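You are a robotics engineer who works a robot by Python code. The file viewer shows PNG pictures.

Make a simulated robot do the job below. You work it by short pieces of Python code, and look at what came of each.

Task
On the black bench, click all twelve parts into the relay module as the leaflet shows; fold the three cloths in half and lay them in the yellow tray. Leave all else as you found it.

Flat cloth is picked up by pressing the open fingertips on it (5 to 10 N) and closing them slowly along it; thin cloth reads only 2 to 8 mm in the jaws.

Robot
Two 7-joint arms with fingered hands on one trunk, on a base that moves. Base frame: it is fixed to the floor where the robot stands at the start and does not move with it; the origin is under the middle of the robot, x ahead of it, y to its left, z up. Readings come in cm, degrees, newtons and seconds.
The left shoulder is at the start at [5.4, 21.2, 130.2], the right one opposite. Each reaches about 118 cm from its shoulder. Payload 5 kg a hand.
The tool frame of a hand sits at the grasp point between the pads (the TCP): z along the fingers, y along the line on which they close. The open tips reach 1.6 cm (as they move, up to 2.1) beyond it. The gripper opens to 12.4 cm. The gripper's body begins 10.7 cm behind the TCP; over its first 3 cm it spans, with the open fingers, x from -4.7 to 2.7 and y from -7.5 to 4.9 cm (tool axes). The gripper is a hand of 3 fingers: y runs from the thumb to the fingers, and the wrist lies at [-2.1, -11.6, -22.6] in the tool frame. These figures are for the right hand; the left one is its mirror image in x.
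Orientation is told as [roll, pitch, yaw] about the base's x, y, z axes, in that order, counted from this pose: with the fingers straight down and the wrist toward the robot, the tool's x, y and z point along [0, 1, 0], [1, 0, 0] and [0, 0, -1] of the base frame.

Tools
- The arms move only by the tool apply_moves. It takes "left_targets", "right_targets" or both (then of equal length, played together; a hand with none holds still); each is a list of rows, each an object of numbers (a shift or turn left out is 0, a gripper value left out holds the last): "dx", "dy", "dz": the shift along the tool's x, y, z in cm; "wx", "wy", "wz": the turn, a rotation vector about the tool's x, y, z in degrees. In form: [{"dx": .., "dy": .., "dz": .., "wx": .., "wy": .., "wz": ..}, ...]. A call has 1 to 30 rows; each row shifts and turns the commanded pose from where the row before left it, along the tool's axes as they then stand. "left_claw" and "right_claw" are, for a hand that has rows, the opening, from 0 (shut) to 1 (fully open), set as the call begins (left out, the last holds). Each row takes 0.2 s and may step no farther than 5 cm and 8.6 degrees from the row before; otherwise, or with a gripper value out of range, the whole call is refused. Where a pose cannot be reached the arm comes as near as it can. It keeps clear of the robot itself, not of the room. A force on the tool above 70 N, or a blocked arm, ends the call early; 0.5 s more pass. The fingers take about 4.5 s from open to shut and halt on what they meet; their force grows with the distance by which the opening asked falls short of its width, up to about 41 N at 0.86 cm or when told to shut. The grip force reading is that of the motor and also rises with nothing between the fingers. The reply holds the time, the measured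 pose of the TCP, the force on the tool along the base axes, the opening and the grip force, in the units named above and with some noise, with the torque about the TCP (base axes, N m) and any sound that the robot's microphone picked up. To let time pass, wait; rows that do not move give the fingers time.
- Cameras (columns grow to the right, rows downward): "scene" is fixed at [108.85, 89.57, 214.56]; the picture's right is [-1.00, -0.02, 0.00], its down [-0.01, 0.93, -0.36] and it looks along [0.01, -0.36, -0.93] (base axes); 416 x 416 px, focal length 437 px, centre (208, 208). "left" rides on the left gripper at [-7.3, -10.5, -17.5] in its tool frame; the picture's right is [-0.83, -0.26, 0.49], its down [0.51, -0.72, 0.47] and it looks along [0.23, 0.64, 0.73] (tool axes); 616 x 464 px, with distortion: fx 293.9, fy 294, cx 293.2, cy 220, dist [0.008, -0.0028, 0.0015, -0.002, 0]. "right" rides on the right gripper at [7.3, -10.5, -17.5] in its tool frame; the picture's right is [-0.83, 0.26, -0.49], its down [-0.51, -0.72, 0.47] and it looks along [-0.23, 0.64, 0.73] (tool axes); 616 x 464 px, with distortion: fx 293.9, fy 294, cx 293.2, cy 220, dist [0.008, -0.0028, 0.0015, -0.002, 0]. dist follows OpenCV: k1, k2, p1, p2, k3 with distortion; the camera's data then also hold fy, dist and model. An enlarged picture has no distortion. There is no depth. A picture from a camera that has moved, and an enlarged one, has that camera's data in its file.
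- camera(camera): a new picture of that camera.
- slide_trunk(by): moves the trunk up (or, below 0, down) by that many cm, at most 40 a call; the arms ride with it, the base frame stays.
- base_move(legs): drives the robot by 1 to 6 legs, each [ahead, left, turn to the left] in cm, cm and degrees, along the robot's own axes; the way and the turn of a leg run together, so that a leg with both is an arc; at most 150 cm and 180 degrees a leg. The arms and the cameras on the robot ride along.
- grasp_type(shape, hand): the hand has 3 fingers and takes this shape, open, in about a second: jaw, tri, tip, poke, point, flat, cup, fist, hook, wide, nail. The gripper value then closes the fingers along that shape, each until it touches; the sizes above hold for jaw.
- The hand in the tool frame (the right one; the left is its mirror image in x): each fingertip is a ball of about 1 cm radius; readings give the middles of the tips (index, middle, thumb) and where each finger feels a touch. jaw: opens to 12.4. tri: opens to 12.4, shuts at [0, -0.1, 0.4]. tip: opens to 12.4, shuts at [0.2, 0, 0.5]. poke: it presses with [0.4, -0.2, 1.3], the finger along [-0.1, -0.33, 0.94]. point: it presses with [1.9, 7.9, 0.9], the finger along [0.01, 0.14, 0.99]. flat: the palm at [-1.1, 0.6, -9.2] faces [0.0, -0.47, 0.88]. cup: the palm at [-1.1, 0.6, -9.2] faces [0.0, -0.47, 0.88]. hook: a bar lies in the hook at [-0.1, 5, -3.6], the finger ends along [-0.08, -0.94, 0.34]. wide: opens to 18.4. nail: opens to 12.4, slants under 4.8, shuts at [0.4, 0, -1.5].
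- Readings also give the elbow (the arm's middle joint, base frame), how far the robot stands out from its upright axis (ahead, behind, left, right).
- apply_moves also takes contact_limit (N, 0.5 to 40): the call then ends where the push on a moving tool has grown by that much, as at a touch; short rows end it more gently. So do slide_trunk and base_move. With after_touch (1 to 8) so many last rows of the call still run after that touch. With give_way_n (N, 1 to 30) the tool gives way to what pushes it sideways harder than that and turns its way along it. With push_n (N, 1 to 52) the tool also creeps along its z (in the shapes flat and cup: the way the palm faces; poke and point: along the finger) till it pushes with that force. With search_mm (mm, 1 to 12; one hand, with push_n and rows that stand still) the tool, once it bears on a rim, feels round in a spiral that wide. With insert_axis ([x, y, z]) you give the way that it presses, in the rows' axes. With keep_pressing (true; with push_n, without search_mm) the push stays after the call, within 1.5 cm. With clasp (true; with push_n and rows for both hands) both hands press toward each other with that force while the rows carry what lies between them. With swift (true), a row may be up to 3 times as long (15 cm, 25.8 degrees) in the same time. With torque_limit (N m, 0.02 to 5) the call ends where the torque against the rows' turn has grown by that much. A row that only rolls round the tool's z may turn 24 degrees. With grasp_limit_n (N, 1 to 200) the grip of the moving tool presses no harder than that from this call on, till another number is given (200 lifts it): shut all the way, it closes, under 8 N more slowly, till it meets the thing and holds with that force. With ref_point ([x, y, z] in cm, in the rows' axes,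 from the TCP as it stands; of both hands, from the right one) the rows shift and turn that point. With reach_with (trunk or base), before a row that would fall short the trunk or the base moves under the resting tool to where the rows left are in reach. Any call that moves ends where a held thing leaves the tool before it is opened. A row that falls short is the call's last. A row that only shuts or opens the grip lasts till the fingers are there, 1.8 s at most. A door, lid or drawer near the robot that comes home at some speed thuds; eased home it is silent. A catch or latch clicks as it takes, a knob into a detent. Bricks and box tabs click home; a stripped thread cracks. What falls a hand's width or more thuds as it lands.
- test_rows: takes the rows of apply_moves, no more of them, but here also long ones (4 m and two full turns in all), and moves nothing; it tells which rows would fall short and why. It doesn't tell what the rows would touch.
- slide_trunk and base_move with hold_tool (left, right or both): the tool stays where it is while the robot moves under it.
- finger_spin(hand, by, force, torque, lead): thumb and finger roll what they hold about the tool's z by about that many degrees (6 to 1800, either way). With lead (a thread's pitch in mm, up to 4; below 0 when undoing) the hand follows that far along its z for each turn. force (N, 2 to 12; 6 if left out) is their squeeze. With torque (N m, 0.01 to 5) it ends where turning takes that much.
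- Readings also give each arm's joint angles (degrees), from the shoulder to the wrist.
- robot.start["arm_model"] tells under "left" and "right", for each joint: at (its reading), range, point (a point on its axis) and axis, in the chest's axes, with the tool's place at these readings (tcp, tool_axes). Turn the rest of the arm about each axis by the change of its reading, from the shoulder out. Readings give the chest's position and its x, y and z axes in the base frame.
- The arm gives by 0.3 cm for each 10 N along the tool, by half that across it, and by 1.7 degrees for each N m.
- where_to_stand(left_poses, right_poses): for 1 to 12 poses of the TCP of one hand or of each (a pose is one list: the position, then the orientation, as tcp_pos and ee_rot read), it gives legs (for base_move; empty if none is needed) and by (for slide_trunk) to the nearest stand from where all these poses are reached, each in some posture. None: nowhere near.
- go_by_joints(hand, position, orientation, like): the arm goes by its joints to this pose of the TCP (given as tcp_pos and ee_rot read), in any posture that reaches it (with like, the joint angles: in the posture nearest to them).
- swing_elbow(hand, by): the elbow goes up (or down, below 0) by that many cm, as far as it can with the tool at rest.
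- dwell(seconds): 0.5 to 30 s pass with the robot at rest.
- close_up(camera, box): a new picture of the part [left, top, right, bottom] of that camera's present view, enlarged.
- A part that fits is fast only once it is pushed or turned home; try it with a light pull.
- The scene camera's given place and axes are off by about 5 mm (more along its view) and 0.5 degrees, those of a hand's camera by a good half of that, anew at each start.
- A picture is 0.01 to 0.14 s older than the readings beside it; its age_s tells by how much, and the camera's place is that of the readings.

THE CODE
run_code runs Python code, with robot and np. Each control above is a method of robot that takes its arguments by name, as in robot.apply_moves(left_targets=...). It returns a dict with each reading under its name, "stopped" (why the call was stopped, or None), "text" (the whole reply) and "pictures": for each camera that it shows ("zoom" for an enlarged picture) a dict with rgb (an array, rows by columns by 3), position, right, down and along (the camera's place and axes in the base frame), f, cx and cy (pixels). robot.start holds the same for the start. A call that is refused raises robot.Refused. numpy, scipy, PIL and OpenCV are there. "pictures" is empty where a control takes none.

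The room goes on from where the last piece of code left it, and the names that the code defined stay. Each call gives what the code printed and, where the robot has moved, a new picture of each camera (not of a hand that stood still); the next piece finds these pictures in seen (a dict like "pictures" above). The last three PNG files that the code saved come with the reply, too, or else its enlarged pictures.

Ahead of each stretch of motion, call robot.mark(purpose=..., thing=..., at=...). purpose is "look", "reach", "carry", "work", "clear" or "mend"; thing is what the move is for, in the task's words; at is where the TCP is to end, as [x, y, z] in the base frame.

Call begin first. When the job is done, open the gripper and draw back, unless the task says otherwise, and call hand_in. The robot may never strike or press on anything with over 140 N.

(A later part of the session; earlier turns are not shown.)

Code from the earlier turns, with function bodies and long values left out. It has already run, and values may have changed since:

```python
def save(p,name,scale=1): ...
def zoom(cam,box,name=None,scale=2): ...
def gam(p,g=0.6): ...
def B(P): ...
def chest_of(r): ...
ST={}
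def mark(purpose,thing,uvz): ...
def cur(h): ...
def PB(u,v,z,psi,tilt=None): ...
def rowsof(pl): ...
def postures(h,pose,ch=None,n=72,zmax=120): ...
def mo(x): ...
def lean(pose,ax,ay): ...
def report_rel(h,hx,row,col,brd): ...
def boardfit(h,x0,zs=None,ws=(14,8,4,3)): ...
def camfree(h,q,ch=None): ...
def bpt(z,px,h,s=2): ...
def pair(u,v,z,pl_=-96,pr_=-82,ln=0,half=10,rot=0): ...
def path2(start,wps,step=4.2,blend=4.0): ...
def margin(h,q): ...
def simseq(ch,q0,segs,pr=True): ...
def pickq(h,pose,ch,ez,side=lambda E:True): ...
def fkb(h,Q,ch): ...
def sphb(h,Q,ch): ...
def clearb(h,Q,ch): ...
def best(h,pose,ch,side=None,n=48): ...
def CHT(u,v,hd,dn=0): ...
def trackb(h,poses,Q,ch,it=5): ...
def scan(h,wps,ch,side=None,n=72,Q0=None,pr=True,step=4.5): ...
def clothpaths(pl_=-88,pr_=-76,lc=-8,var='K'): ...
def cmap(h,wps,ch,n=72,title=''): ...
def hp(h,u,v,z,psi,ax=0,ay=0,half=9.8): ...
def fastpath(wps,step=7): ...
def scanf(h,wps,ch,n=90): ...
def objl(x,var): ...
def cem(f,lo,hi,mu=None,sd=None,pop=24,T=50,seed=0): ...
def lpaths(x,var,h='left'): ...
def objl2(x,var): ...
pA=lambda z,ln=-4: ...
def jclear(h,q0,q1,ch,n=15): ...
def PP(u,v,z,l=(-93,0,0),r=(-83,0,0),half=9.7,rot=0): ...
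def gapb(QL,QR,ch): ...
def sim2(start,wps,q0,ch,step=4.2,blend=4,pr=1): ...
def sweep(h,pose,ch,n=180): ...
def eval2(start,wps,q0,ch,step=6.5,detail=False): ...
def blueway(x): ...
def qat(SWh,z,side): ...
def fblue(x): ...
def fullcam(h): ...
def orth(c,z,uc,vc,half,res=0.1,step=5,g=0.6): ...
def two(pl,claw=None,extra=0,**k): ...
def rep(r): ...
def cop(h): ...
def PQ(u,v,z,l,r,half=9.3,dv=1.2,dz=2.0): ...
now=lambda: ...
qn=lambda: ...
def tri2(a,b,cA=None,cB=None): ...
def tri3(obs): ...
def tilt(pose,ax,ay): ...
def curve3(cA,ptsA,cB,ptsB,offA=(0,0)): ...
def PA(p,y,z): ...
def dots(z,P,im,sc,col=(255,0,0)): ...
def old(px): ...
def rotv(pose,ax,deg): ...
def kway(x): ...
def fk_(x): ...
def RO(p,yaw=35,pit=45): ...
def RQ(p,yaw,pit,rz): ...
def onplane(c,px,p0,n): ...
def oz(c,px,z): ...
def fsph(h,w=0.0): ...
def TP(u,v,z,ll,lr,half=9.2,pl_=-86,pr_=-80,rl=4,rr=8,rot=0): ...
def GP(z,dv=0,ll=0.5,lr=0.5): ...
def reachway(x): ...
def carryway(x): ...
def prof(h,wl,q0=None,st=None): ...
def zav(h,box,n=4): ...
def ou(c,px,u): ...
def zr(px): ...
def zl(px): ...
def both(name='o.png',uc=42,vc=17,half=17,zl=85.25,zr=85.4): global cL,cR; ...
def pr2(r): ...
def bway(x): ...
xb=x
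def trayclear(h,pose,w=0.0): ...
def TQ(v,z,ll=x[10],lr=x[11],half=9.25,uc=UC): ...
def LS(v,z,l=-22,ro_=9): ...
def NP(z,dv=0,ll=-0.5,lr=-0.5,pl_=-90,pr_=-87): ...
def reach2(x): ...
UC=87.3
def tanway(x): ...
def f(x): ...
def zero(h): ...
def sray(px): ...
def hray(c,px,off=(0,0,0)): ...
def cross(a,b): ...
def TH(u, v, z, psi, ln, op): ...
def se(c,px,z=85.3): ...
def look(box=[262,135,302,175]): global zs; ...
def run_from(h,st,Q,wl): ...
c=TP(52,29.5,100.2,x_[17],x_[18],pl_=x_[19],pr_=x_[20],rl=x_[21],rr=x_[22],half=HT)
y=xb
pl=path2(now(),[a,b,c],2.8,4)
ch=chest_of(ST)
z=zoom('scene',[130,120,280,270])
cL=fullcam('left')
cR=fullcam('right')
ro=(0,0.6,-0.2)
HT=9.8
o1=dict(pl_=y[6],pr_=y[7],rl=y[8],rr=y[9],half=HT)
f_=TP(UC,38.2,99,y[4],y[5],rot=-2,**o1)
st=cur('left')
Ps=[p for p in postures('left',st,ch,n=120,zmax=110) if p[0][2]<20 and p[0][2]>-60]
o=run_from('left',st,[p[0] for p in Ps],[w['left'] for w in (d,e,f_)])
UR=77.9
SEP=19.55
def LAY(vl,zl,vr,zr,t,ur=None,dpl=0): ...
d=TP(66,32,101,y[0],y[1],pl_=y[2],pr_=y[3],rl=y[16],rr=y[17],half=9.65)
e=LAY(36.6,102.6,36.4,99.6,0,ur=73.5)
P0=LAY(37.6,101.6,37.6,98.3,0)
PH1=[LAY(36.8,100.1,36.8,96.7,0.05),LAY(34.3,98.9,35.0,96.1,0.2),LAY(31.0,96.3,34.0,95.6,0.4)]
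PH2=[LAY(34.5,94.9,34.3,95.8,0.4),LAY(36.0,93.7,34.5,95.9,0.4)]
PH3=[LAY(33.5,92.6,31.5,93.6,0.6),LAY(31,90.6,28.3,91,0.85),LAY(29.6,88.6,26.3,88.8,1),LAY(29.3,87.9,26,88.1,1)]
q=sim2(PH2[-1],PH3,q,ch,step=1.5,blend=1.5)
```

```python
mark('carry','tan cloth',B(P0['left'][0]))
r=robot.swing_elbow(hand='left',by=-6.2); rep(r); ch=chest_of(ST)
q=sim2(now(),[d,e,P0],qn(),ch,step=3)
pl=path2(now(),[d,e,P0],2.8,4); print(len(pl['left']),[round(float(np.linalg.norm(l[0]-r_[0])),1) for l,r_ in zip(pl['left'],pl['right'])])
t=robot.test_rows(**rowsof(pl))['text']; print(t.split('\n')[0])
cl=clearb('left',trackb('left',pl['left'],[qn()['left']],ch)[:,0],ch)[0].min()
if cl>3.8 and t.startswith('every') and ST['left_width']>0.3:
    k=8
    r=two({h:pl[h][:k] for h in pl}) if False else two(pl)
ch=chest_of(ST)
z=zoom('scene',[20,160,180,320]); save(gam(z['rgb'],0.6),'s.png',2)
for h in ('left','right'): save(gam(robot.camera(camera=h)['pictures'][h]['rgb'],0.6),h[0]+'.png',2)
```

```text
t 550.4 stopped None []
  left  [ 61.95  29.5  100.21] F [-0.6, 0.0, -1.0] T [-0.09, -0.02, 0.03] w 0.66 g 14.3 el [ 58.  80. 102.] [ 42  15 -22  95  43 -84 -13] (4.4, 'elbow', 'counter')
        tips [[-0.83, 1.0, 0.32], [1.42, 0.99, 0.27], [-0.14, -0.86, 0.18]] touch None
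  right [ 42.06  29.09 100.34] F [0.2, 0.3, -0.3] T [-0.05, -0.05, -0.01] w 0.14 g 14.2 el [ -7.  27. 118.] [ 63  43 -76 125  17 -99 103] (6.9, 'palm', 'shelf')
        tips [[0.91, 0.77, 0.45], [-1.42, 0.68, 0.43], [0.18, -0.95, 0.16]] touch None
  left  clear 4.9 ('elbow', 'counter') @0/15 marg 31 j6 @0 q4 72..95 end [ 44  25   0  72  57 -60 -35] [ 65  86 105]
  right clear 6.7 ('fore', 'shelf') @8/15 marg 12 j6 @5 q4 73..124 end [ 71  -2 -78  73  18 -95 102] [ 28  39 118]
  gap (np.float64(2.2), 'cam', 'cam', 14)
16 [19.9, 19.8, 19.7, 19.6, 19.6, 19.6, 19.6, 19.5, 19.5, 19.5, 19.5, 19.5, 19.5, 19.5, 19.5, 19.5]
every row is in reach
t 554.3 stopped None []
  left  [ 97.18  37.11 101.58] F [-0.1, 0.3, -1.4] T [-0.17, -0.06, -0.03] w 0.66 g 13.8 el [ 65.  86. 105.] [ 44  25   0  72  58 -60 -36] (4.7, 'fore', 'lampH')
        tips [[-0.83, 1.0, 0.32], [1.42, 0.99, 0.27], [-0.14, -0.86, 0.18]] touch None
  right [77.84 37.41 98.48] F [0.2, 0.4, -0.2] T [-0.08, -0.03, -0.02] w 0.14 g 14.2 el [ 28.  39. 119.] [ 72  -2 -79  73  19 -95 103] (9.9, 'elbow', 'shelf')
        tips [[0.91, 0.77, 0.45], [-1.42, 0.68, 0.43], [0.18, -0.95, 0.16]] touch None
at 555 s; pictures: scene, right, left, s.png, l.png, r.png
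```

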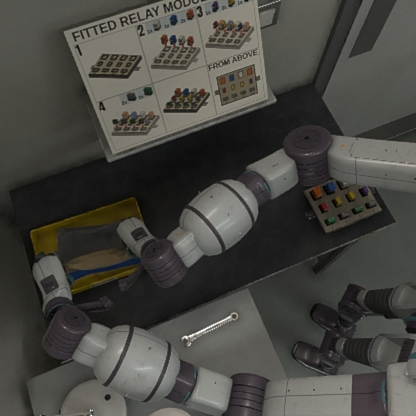

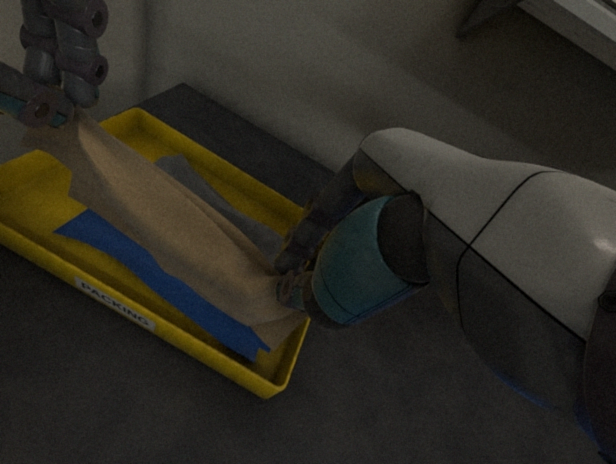

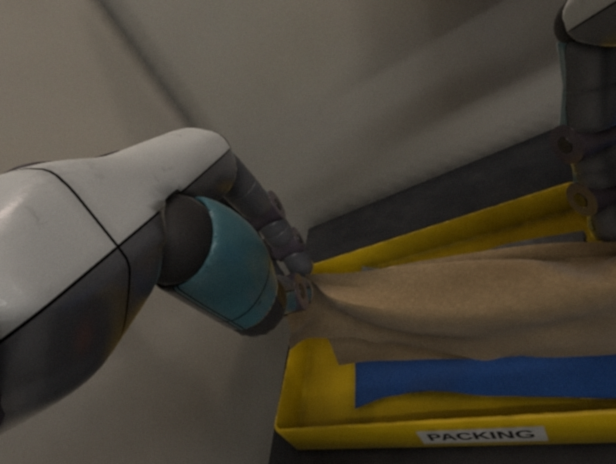

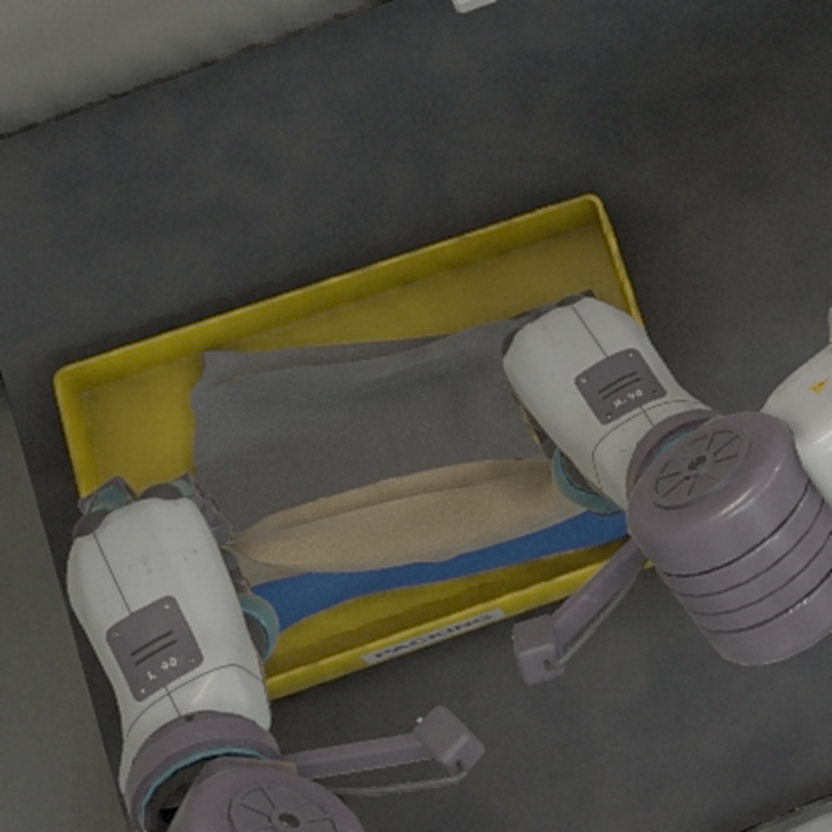

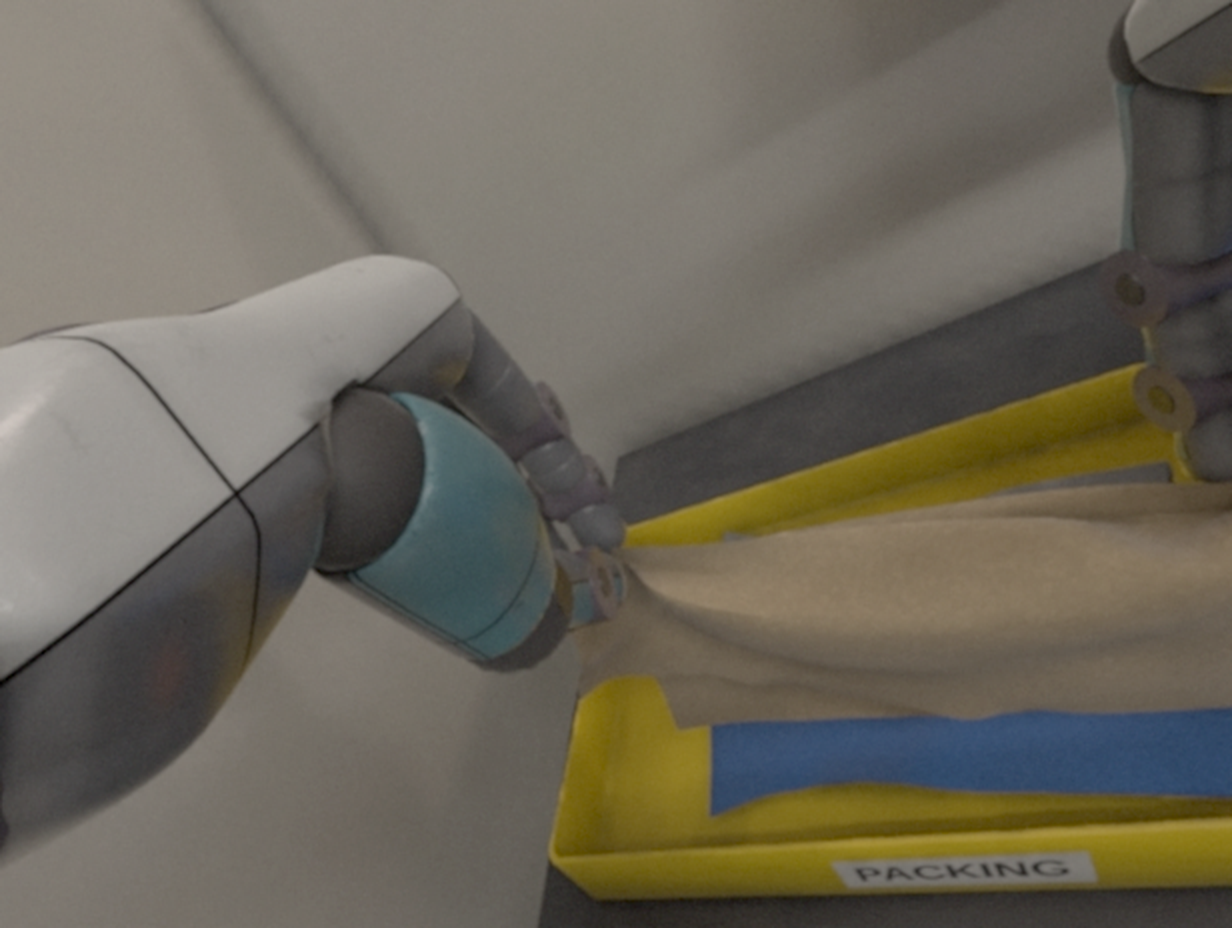

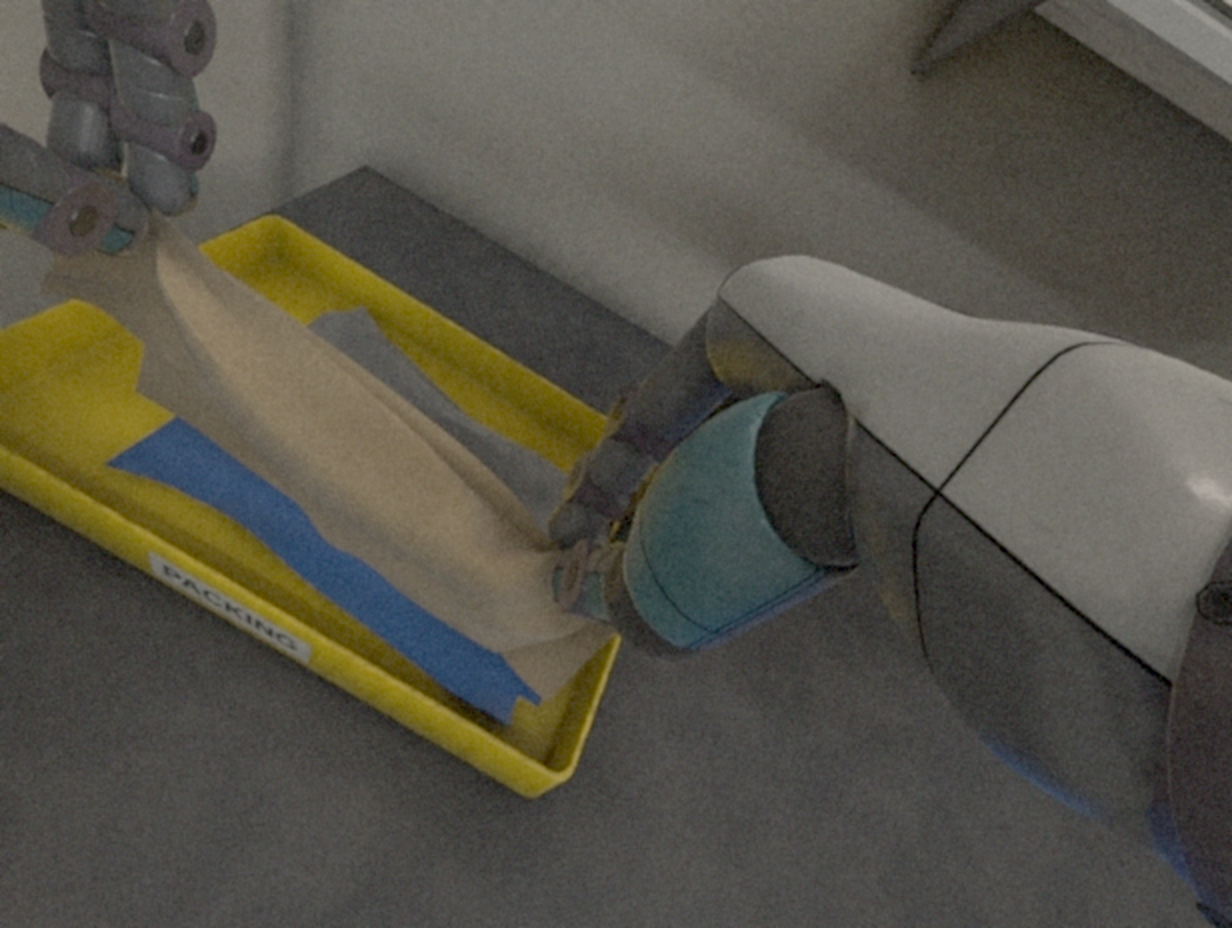

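```python
cL=fullcam('left'); cR=fullcam('right')
for n_,pa,pb in [('BL',(680,728),(137,388)),('FL',(579,698),(40,290)),('blueFL',(712,815),(107,464)),('Fmid',(975,719),(322,540)),('rim corner',(552,855),(0,440))]:
    print(n_,cross(hray(cL,pa),hray(cR,pb,ro)))
def at_z(rayv,z): o,d=rayv; return np.round(o+d*(z-o[2])/d[2],1)
print('BR',[at_z(hray(cR,(542,698),ro),z) for z in (87,88,89)]); print('FR',[at_z(hray(cR,(500,652),ro),z) for z in (87,88,89)])
a=zav('right',[180,270,340,390],6); save(gam(a.astype(np.uint8),0.55),'a.png',2)
```

```text
BL (array([98.96, 36.11, 90.01]), np.float64(0.58))
FL (array([101.57,  36.99,  94.6 ]), np.float64(0.48))
blueFL (array([98.99, 38.27, 86.49]), np.float64(0.48))
Fmid (array([87.17, 39.59, 92.72]), np.float64(0.38))
rim corner (array([117.  ,  32.77,  71.01]), np.float64(3.38))
BR [array([75.4, 38.3, 87. ]), array([75.6, 38.7, 88. ]), array([75.8, 39.2, 89. ])]
FR [array([78.3, 37.3, 87. ]), array([78.4, 37.7, 88. ]), array([78.5, 38.2, 89. ])]
at 555 s; pictures: a.png
```

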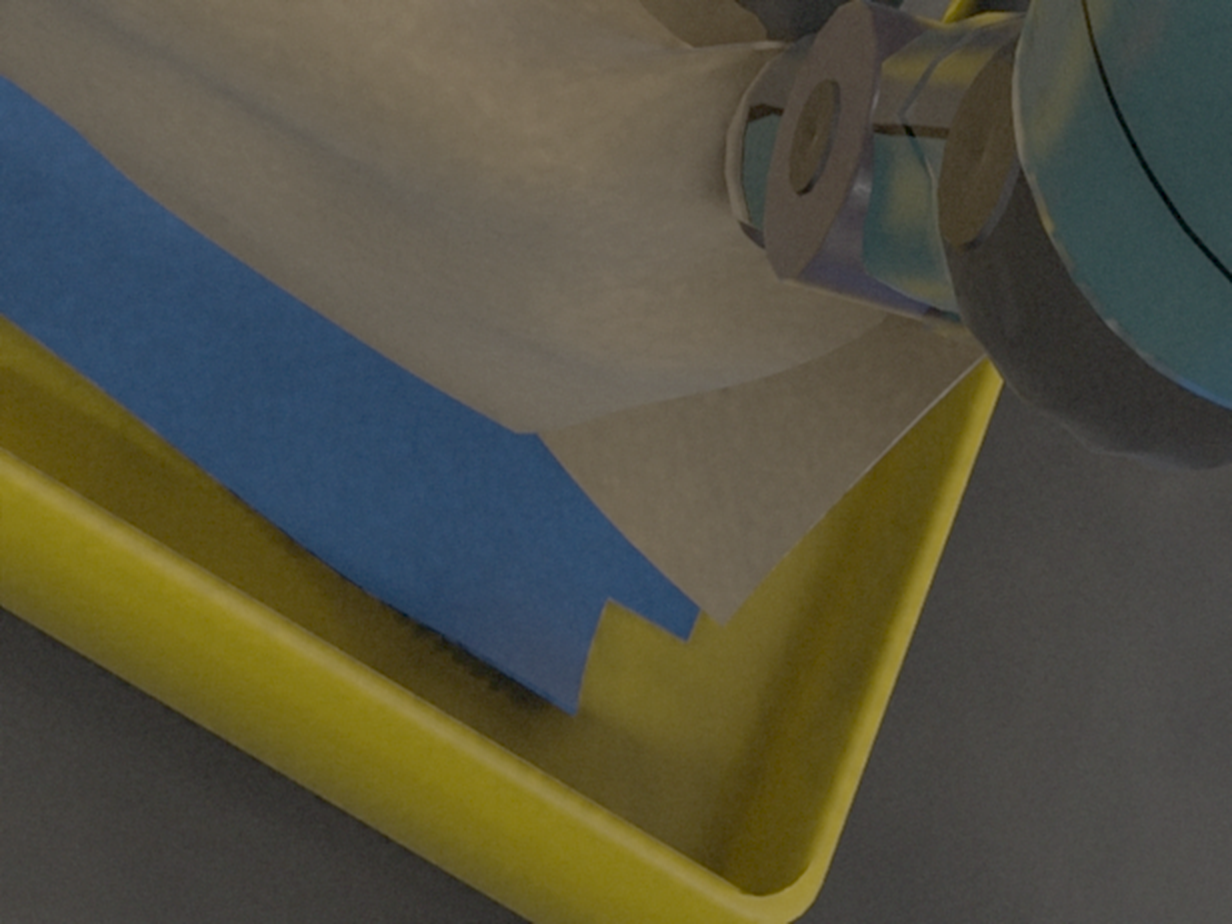

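```python
PH1=[LAY(37.2,98.4,37.0,96.8,0.05),LAY(35.0,97.2,35.2,96.1,0.2),LAY(33.0,95.7,34.2,95.6,0.35)]
PH2=[LAY(35.2,94.6,34.3,95.6,0.4),LAY(36.6,93.7,34.4,95.5,0.4)]
q=sim2(now(),PH1+PH2,qn(),ch,step=1.2,blend=1.2)
pl=path2(now(),PH1+PH2,1.1,1.2); print(len(pl['left']),[round(float(np.linalg.norm(l[0]-r_[0])),1) for l,r_ in zip(pl['left'],pl['right'])])
mark('work','tan cloth',B(PH2[-1]['left'][0]))
r=two(pl)
def look2():
    global cL,cR
    z=zoom('scene',[20,170,170,320]); save(gam(z['rgb'],0.6),'s.png',2)
    cL=fullcam('left'); cR=fullcam('right')
    for h in ('left','right'): save(gam(zav(h,[0,0,616,464],3).astype(np.uint8),0.55),h[0]+'.png',2)
look2()
```

```text
left  clear 5.4 ('fore', 'lampH') @0/12 marg 45 j2 @7 q4 61..72 end [ 45  24  -4  64  57 -58 -43] [ 64  85 105]
  right clear 9.7 ('elbow', 'shelf') @10/12 marg 20 j6 @0 q4 69..73 end [ 72  -1 -79  69  20 -90 102] [ 28  38 118]
  gap (np.float64(2.4), 'cam', 'cam', 0)
13 [19.6, 19.5, 19.5, 19.5, 19.5, 19.6, 19.6, 19.7, 19.6, 19.5, 19.5, 19.5, 19.5]
t 558.4 stopped None []
  left  [97.27 36.24 93.7 ] F [-0.2, 0.1, -0.8] T [-0.09, -0.05, 0.01] w 0.66 g 13.9 el [ 64.  85. 105.] [ 45  24  -4  64  57 -58 -44] (8.1, 'fore', 'lampH')
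        tips [[-0.83, 1.0, 0.32], [1.42, 0.99, 0.27], [-0.14, -0.86, 0.18]] touch None
  right [77.93 34.32 95.7 ] F [0.1, 0.3, -0.4] T [-0.06, -0.02, -0.01] w 0.14 g 14.6 el [ 28.  38. 119.] [ 73   0 -82  69  23 -89 104] (9.2, 'elbow', 'shelf')
        tips [[0.91, 0.77, 0.45], [-1.42, 0.68, 0.43], [0.18, -0.95, 0.16]] touch None
at 559 s; pictures: scene, right, left, s.png, l.png, r.png
```

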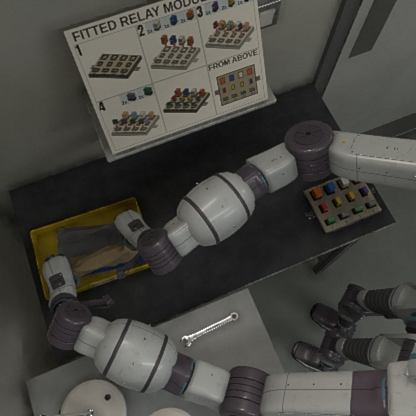

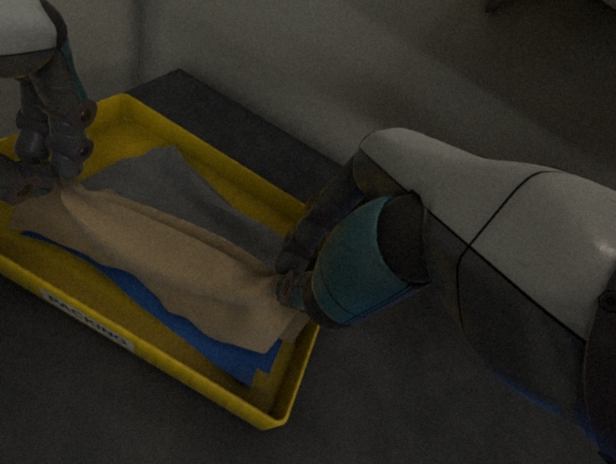

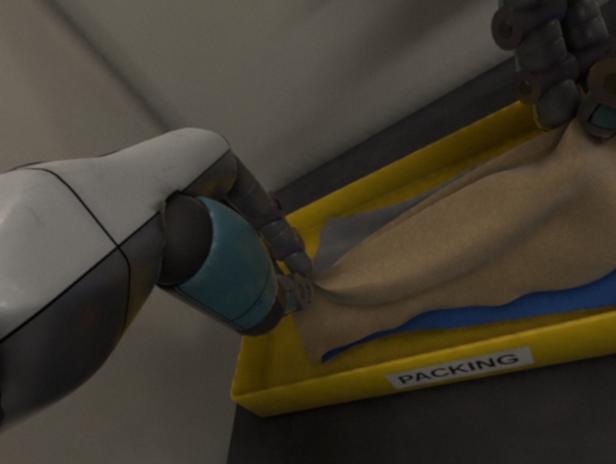

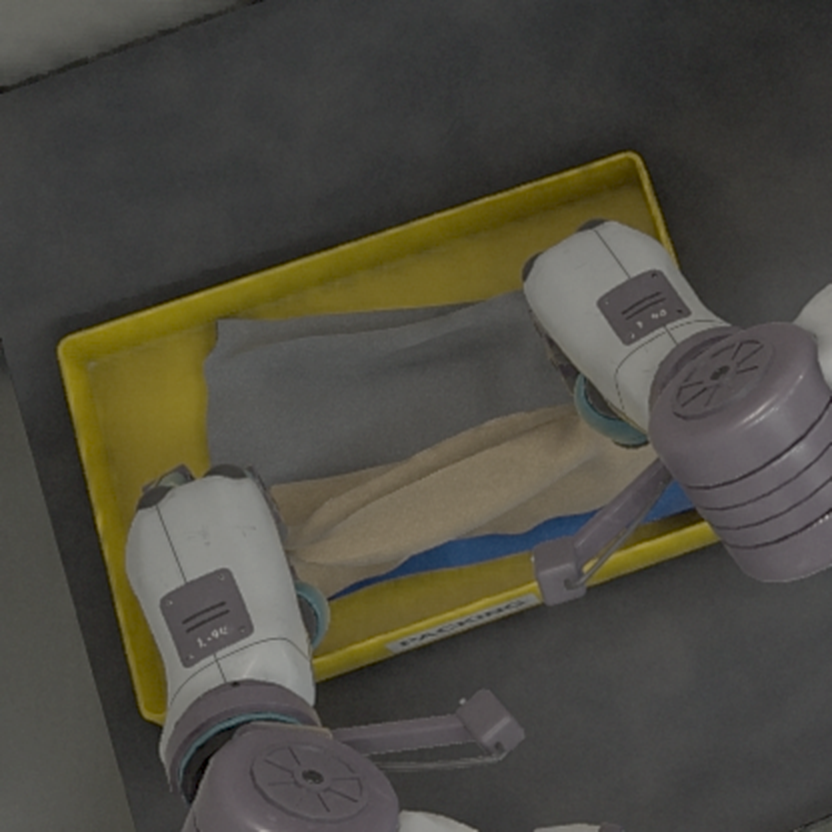

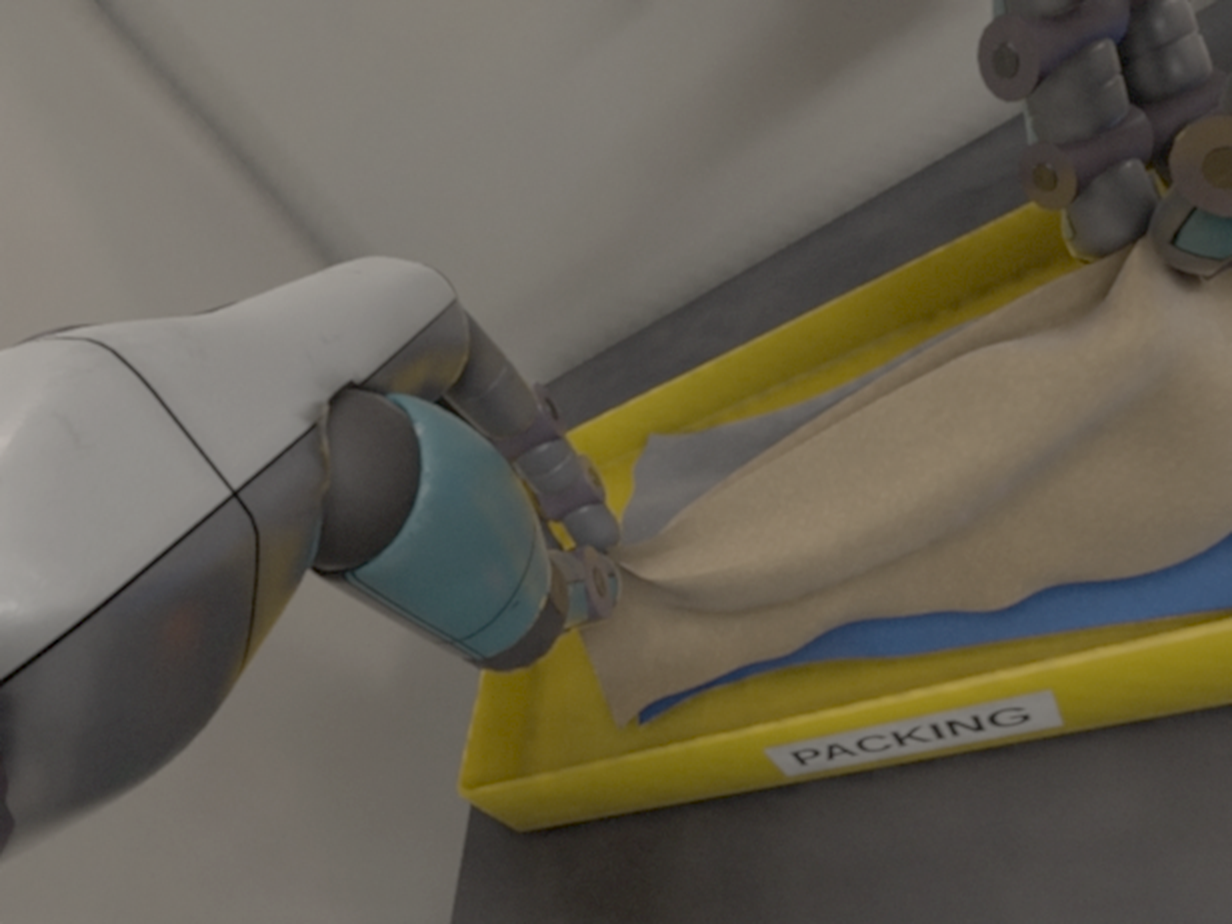

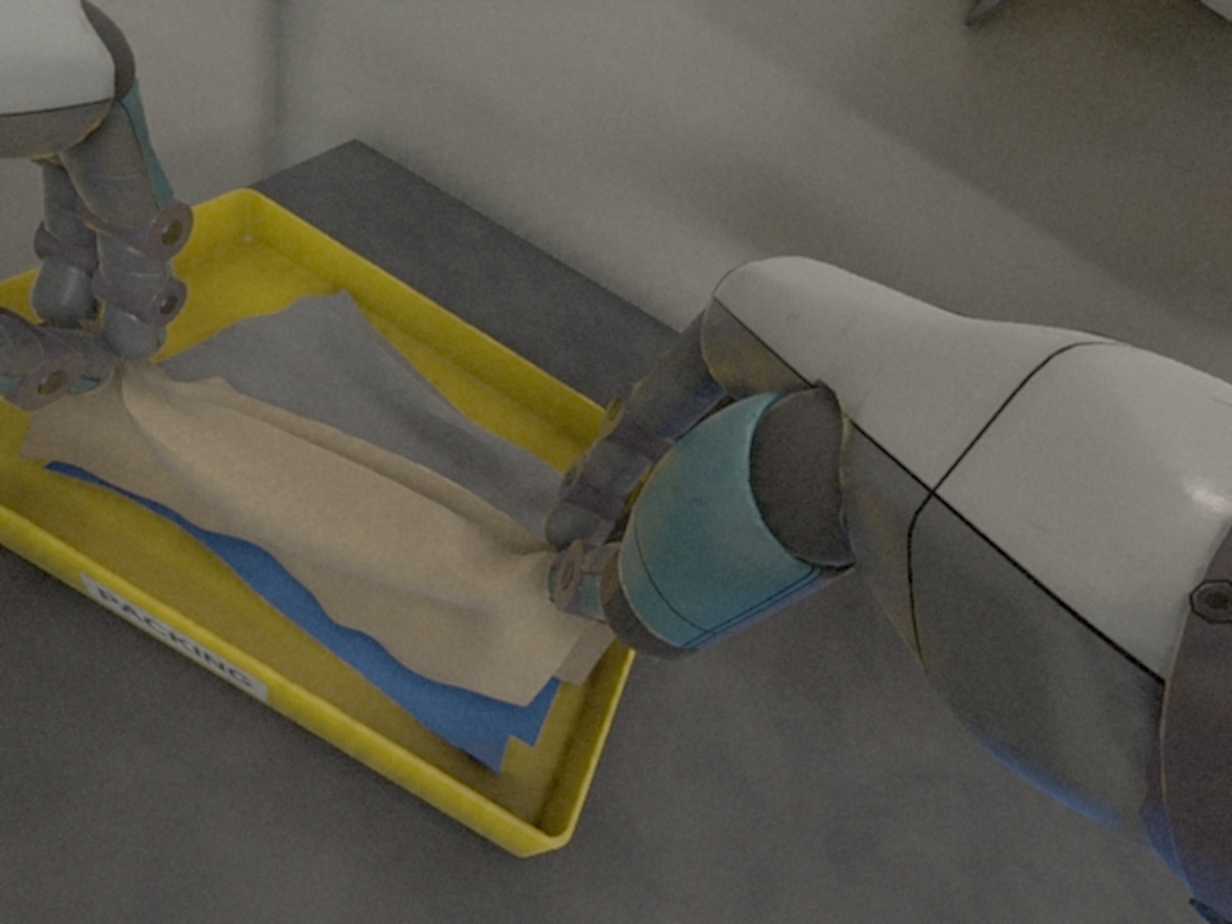

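```python
ro=(0,0.6,-0.2)
for n_,pa,pb in [('FL',(620,725),(20,455)),('blueFL',(640,722),(45,466)),('greyBL',(652,434),(345,291))]:
    print(n_,cross(hray(cL,pa),hray(cR,pb,ro)))
print('BR',[at_z(hray(cR,(582,684),ro),z) for z in (86,87)]); print('FR',[at_z(hray(cR,(527,706),ro),z) for z in (86,87)])
z=zoom('scene',[20,170,170,320])
print('belly',[se(z,p,zz).tolist() for p in [(272,487),(330,478),(400,460)] for zz in (87,89)])
print('blue hem',[se(z,p,86).tolist() for p in [(330,598),(450,568),(690,510)]])
a=zav('right',[0,150,200,300],8); save(gam(a.astype(np.uint8),0.5),'a.png',2)
```

```text
FL (array([100.81,  37.53,  85.33]), np.float64(0.23))
blueFL (array([100.29,  37.15,  84.5 ]), np.float64(0.23))
greyBL (array([97.73, 19.48, 86.07]), np.float64(0.12))
BR [array([74.3, 34.7, 86. ]), array([74.6, 35.1, 87. ])]
FR [array([76.4, 36.8, 86. ]), array([76.5, 37.2, 87. ])]
belly [[97.11, 30.54, 87.0], [96.7, 31.26, 89.0], [94.07, 31.25, 87.0], [93.71, 31.96, 89.0], [90.28, 31.72, 87.0], [89.98, 32.42, 89.0]]
blue hem [[96.12, 37.25, 86.0], [89.7, 38.13, 86.0], [76.71, 40.02, 86.0]]
at 559 s; pictures: a.png
```

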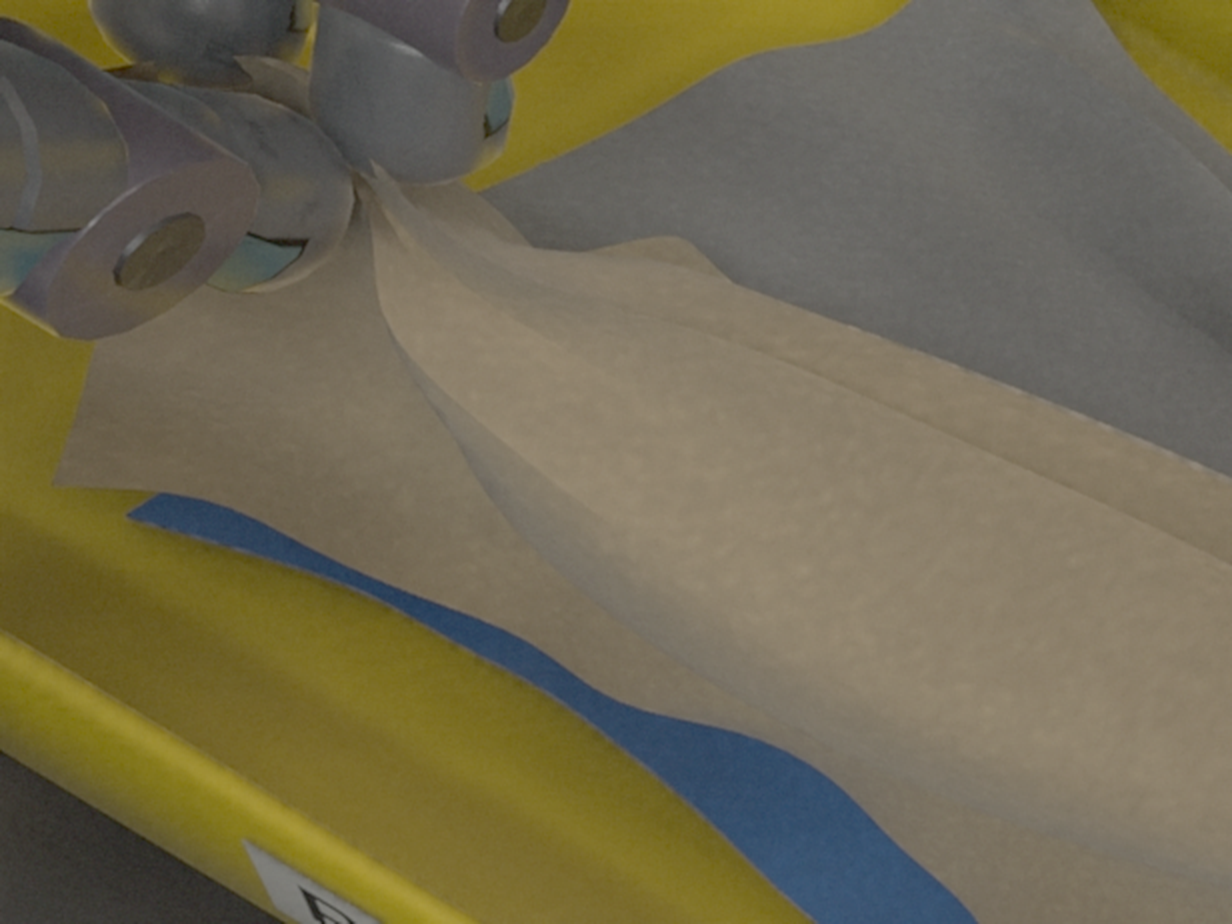

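```python
Z=[zoom('scene',[62,243,107,288]) for i in range(10)]; zz=np.mean([q['rgb'].astype(float) for q in Z],0); save(gam(zz.astype(np.uint8),0.55),'s.png',2); zs=Z[0]
a=zav('right',[55,160,155,235],12); save(gam(a.astype(np.uint8),0.5),'a.png',2); zr_=zoom('right',[55,160,155,235])
a=zav('left',[270,270,403,370],8); save(gam(a.astype(np.uint8),0.5),'b.png',2)
```

```text
at 559 s; pictures: s.png, a.png, b.png
```

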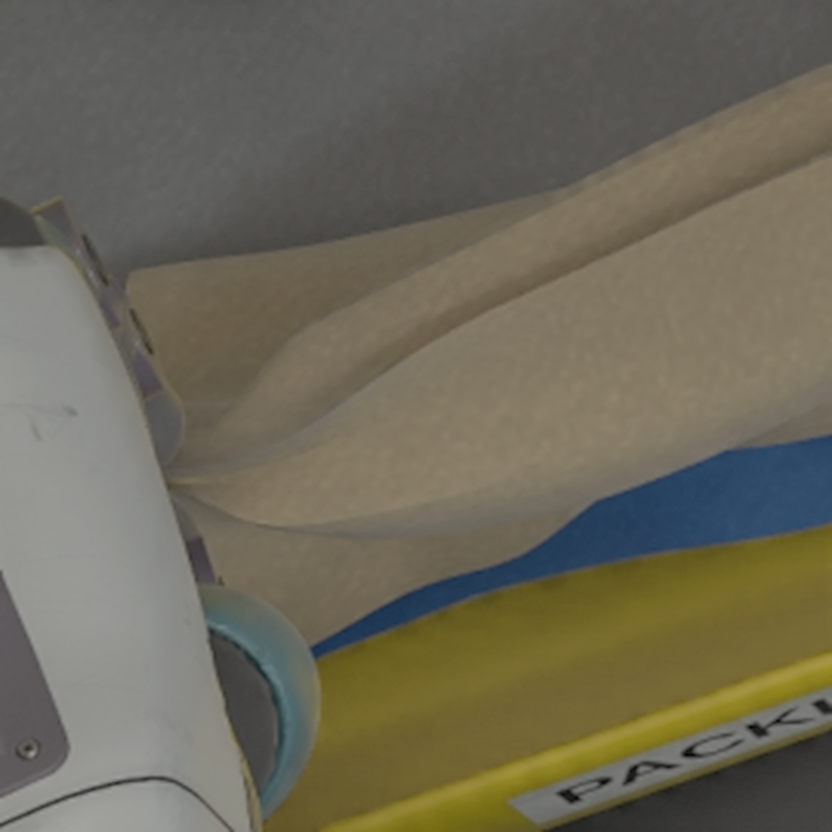

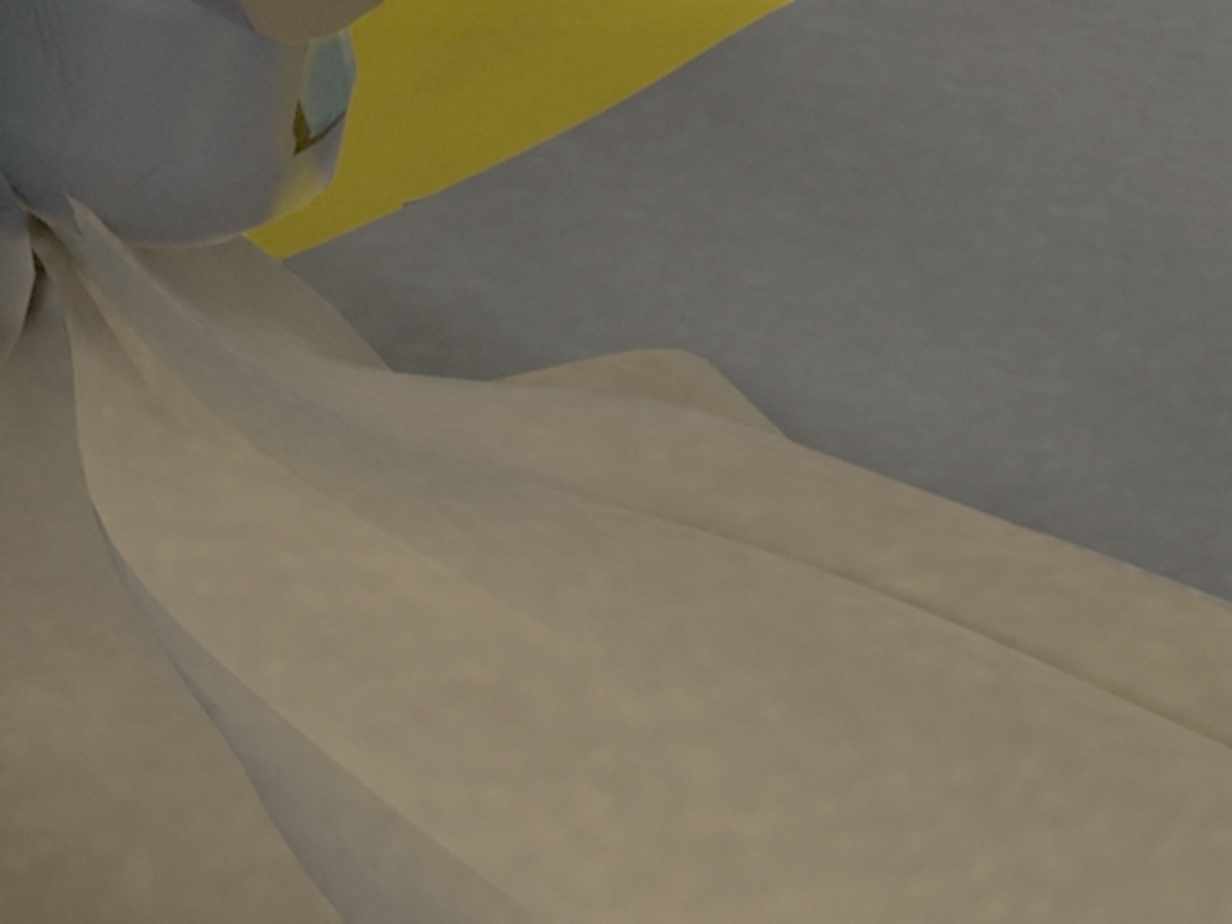

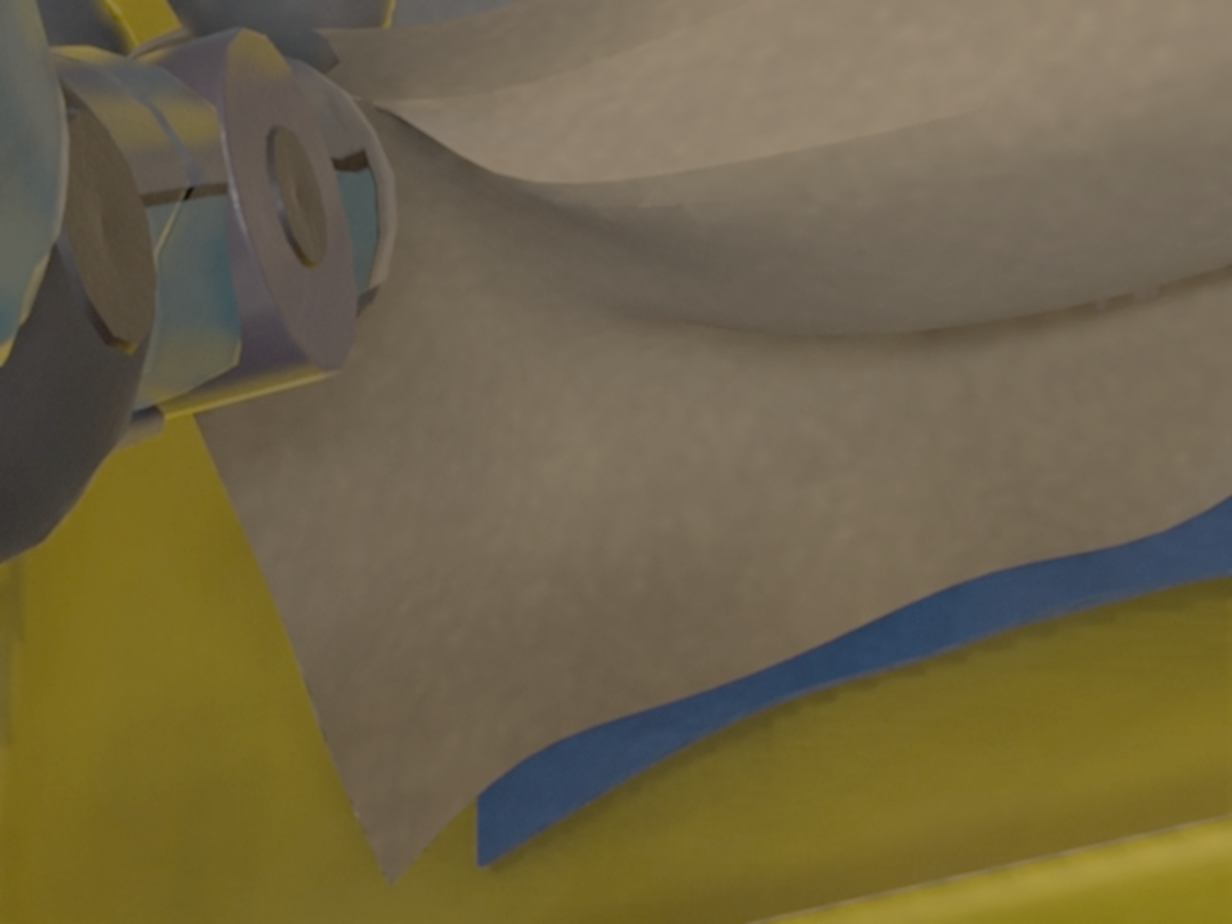

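```python
def LAY2(vl,zl,vr,zr,t,ur,dlr=0):
    w=LAY(vl,zl,vr,zr,t,ur); w['right']=lean(w['right'],dlr,0); return w
PH3=[LAY2(33.6,92.8,31.5,93.8,0.6,77.8,-1),LAY2(30.6,91.0,28.3,91.5,0.85,77.6,-3),LAY2(28.6,89.3,26.0,89.5,1,77.4,-5)]
FIN=LAY2(27.3,88.2,24.8,88.4,1,77.3,-6)
q=sim2(now(),PH3+[FIN],qn(),ch,step=1.2,blend=1.5)
print([(trayclear('left',w['left'],1.7),trayclear('right',w['right'],0),trayclear('right',w['right'],1.7)) for w in PH3+[FIN]])
pl=path2(now(),PH3,1.2,1.5); print(len(pl['left']),[round(float(np.linalg.norm(l[0]-r_[0])),1) for l,r_ in zip(pl['left'],pl['right'])])
mark('work','tan cloth',B(PH3[-1]['left'][0]))
r=two(pl)
look2()
```

```text
left  clear 6.5 ('palm', 'tray') @11/12 marg 37 j4 @11 q4 39..63 end [ 59  16 -12  39  52 -52 -53] [ 65  74 112]
  right clear 6.7 ('palm', 'tray') @11/12 marg 23 j2 @0 q4 57..69 end [ 72   0 -85  57  18 -76 102] [ 27  38 117]
  gap (np.float64(2.9), 'cam', 'cam', 11)
[((5.48, 5.46), (4.26, 6.78), (4.39, 6.86)), ((5.72, 3.76), (2.56, 4.5), (2.71, 4.58)), ((5.4, 2.11), (1.78, 2.52), (1.91, 2.54)), ((3.79, 1.01), (1.45, 1.43), (0.98, 1.41))]
11 [19.5, 19.5, 19.5, 19.5, 19.5, 19.5, 19.5, 19.5, 19.5, 19.5, 19.5]
t 561.3 stopped None []
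  left  [96.75 28.27 89.27] F [-0.3, 0.3, -0.9] T [-0.12, -0.06, 0.02] w 0.66 g 14.0 el [ 65.  75. 111.] [ 57  18 -12  43  52 -54 -52] (6.8, 'elbow', 'lampH')
        tips [[-0.83, 1.0, 0.32], [1.42, 0.99, 0.27], [-0.14, -0.86, 0.18]] touch None
  right [77.34 25.99 89.71] F [0.2, 0.5, -0.4] T [-0.09, -0.03, -0.06] w 0.14 g 13.6 el [ 27.  38. 118.] [ 72   0 -84  59  19 -78 102] (7.8, 'palm', 'tray')
        tips [[0.91, 0.77, 0.45], [-1.42, 0.68, 0.43], [0.18, -0.95, 0.16]] touch None
at 561 s; pictures: scene, right, left, s.png, l.png, r.png
```

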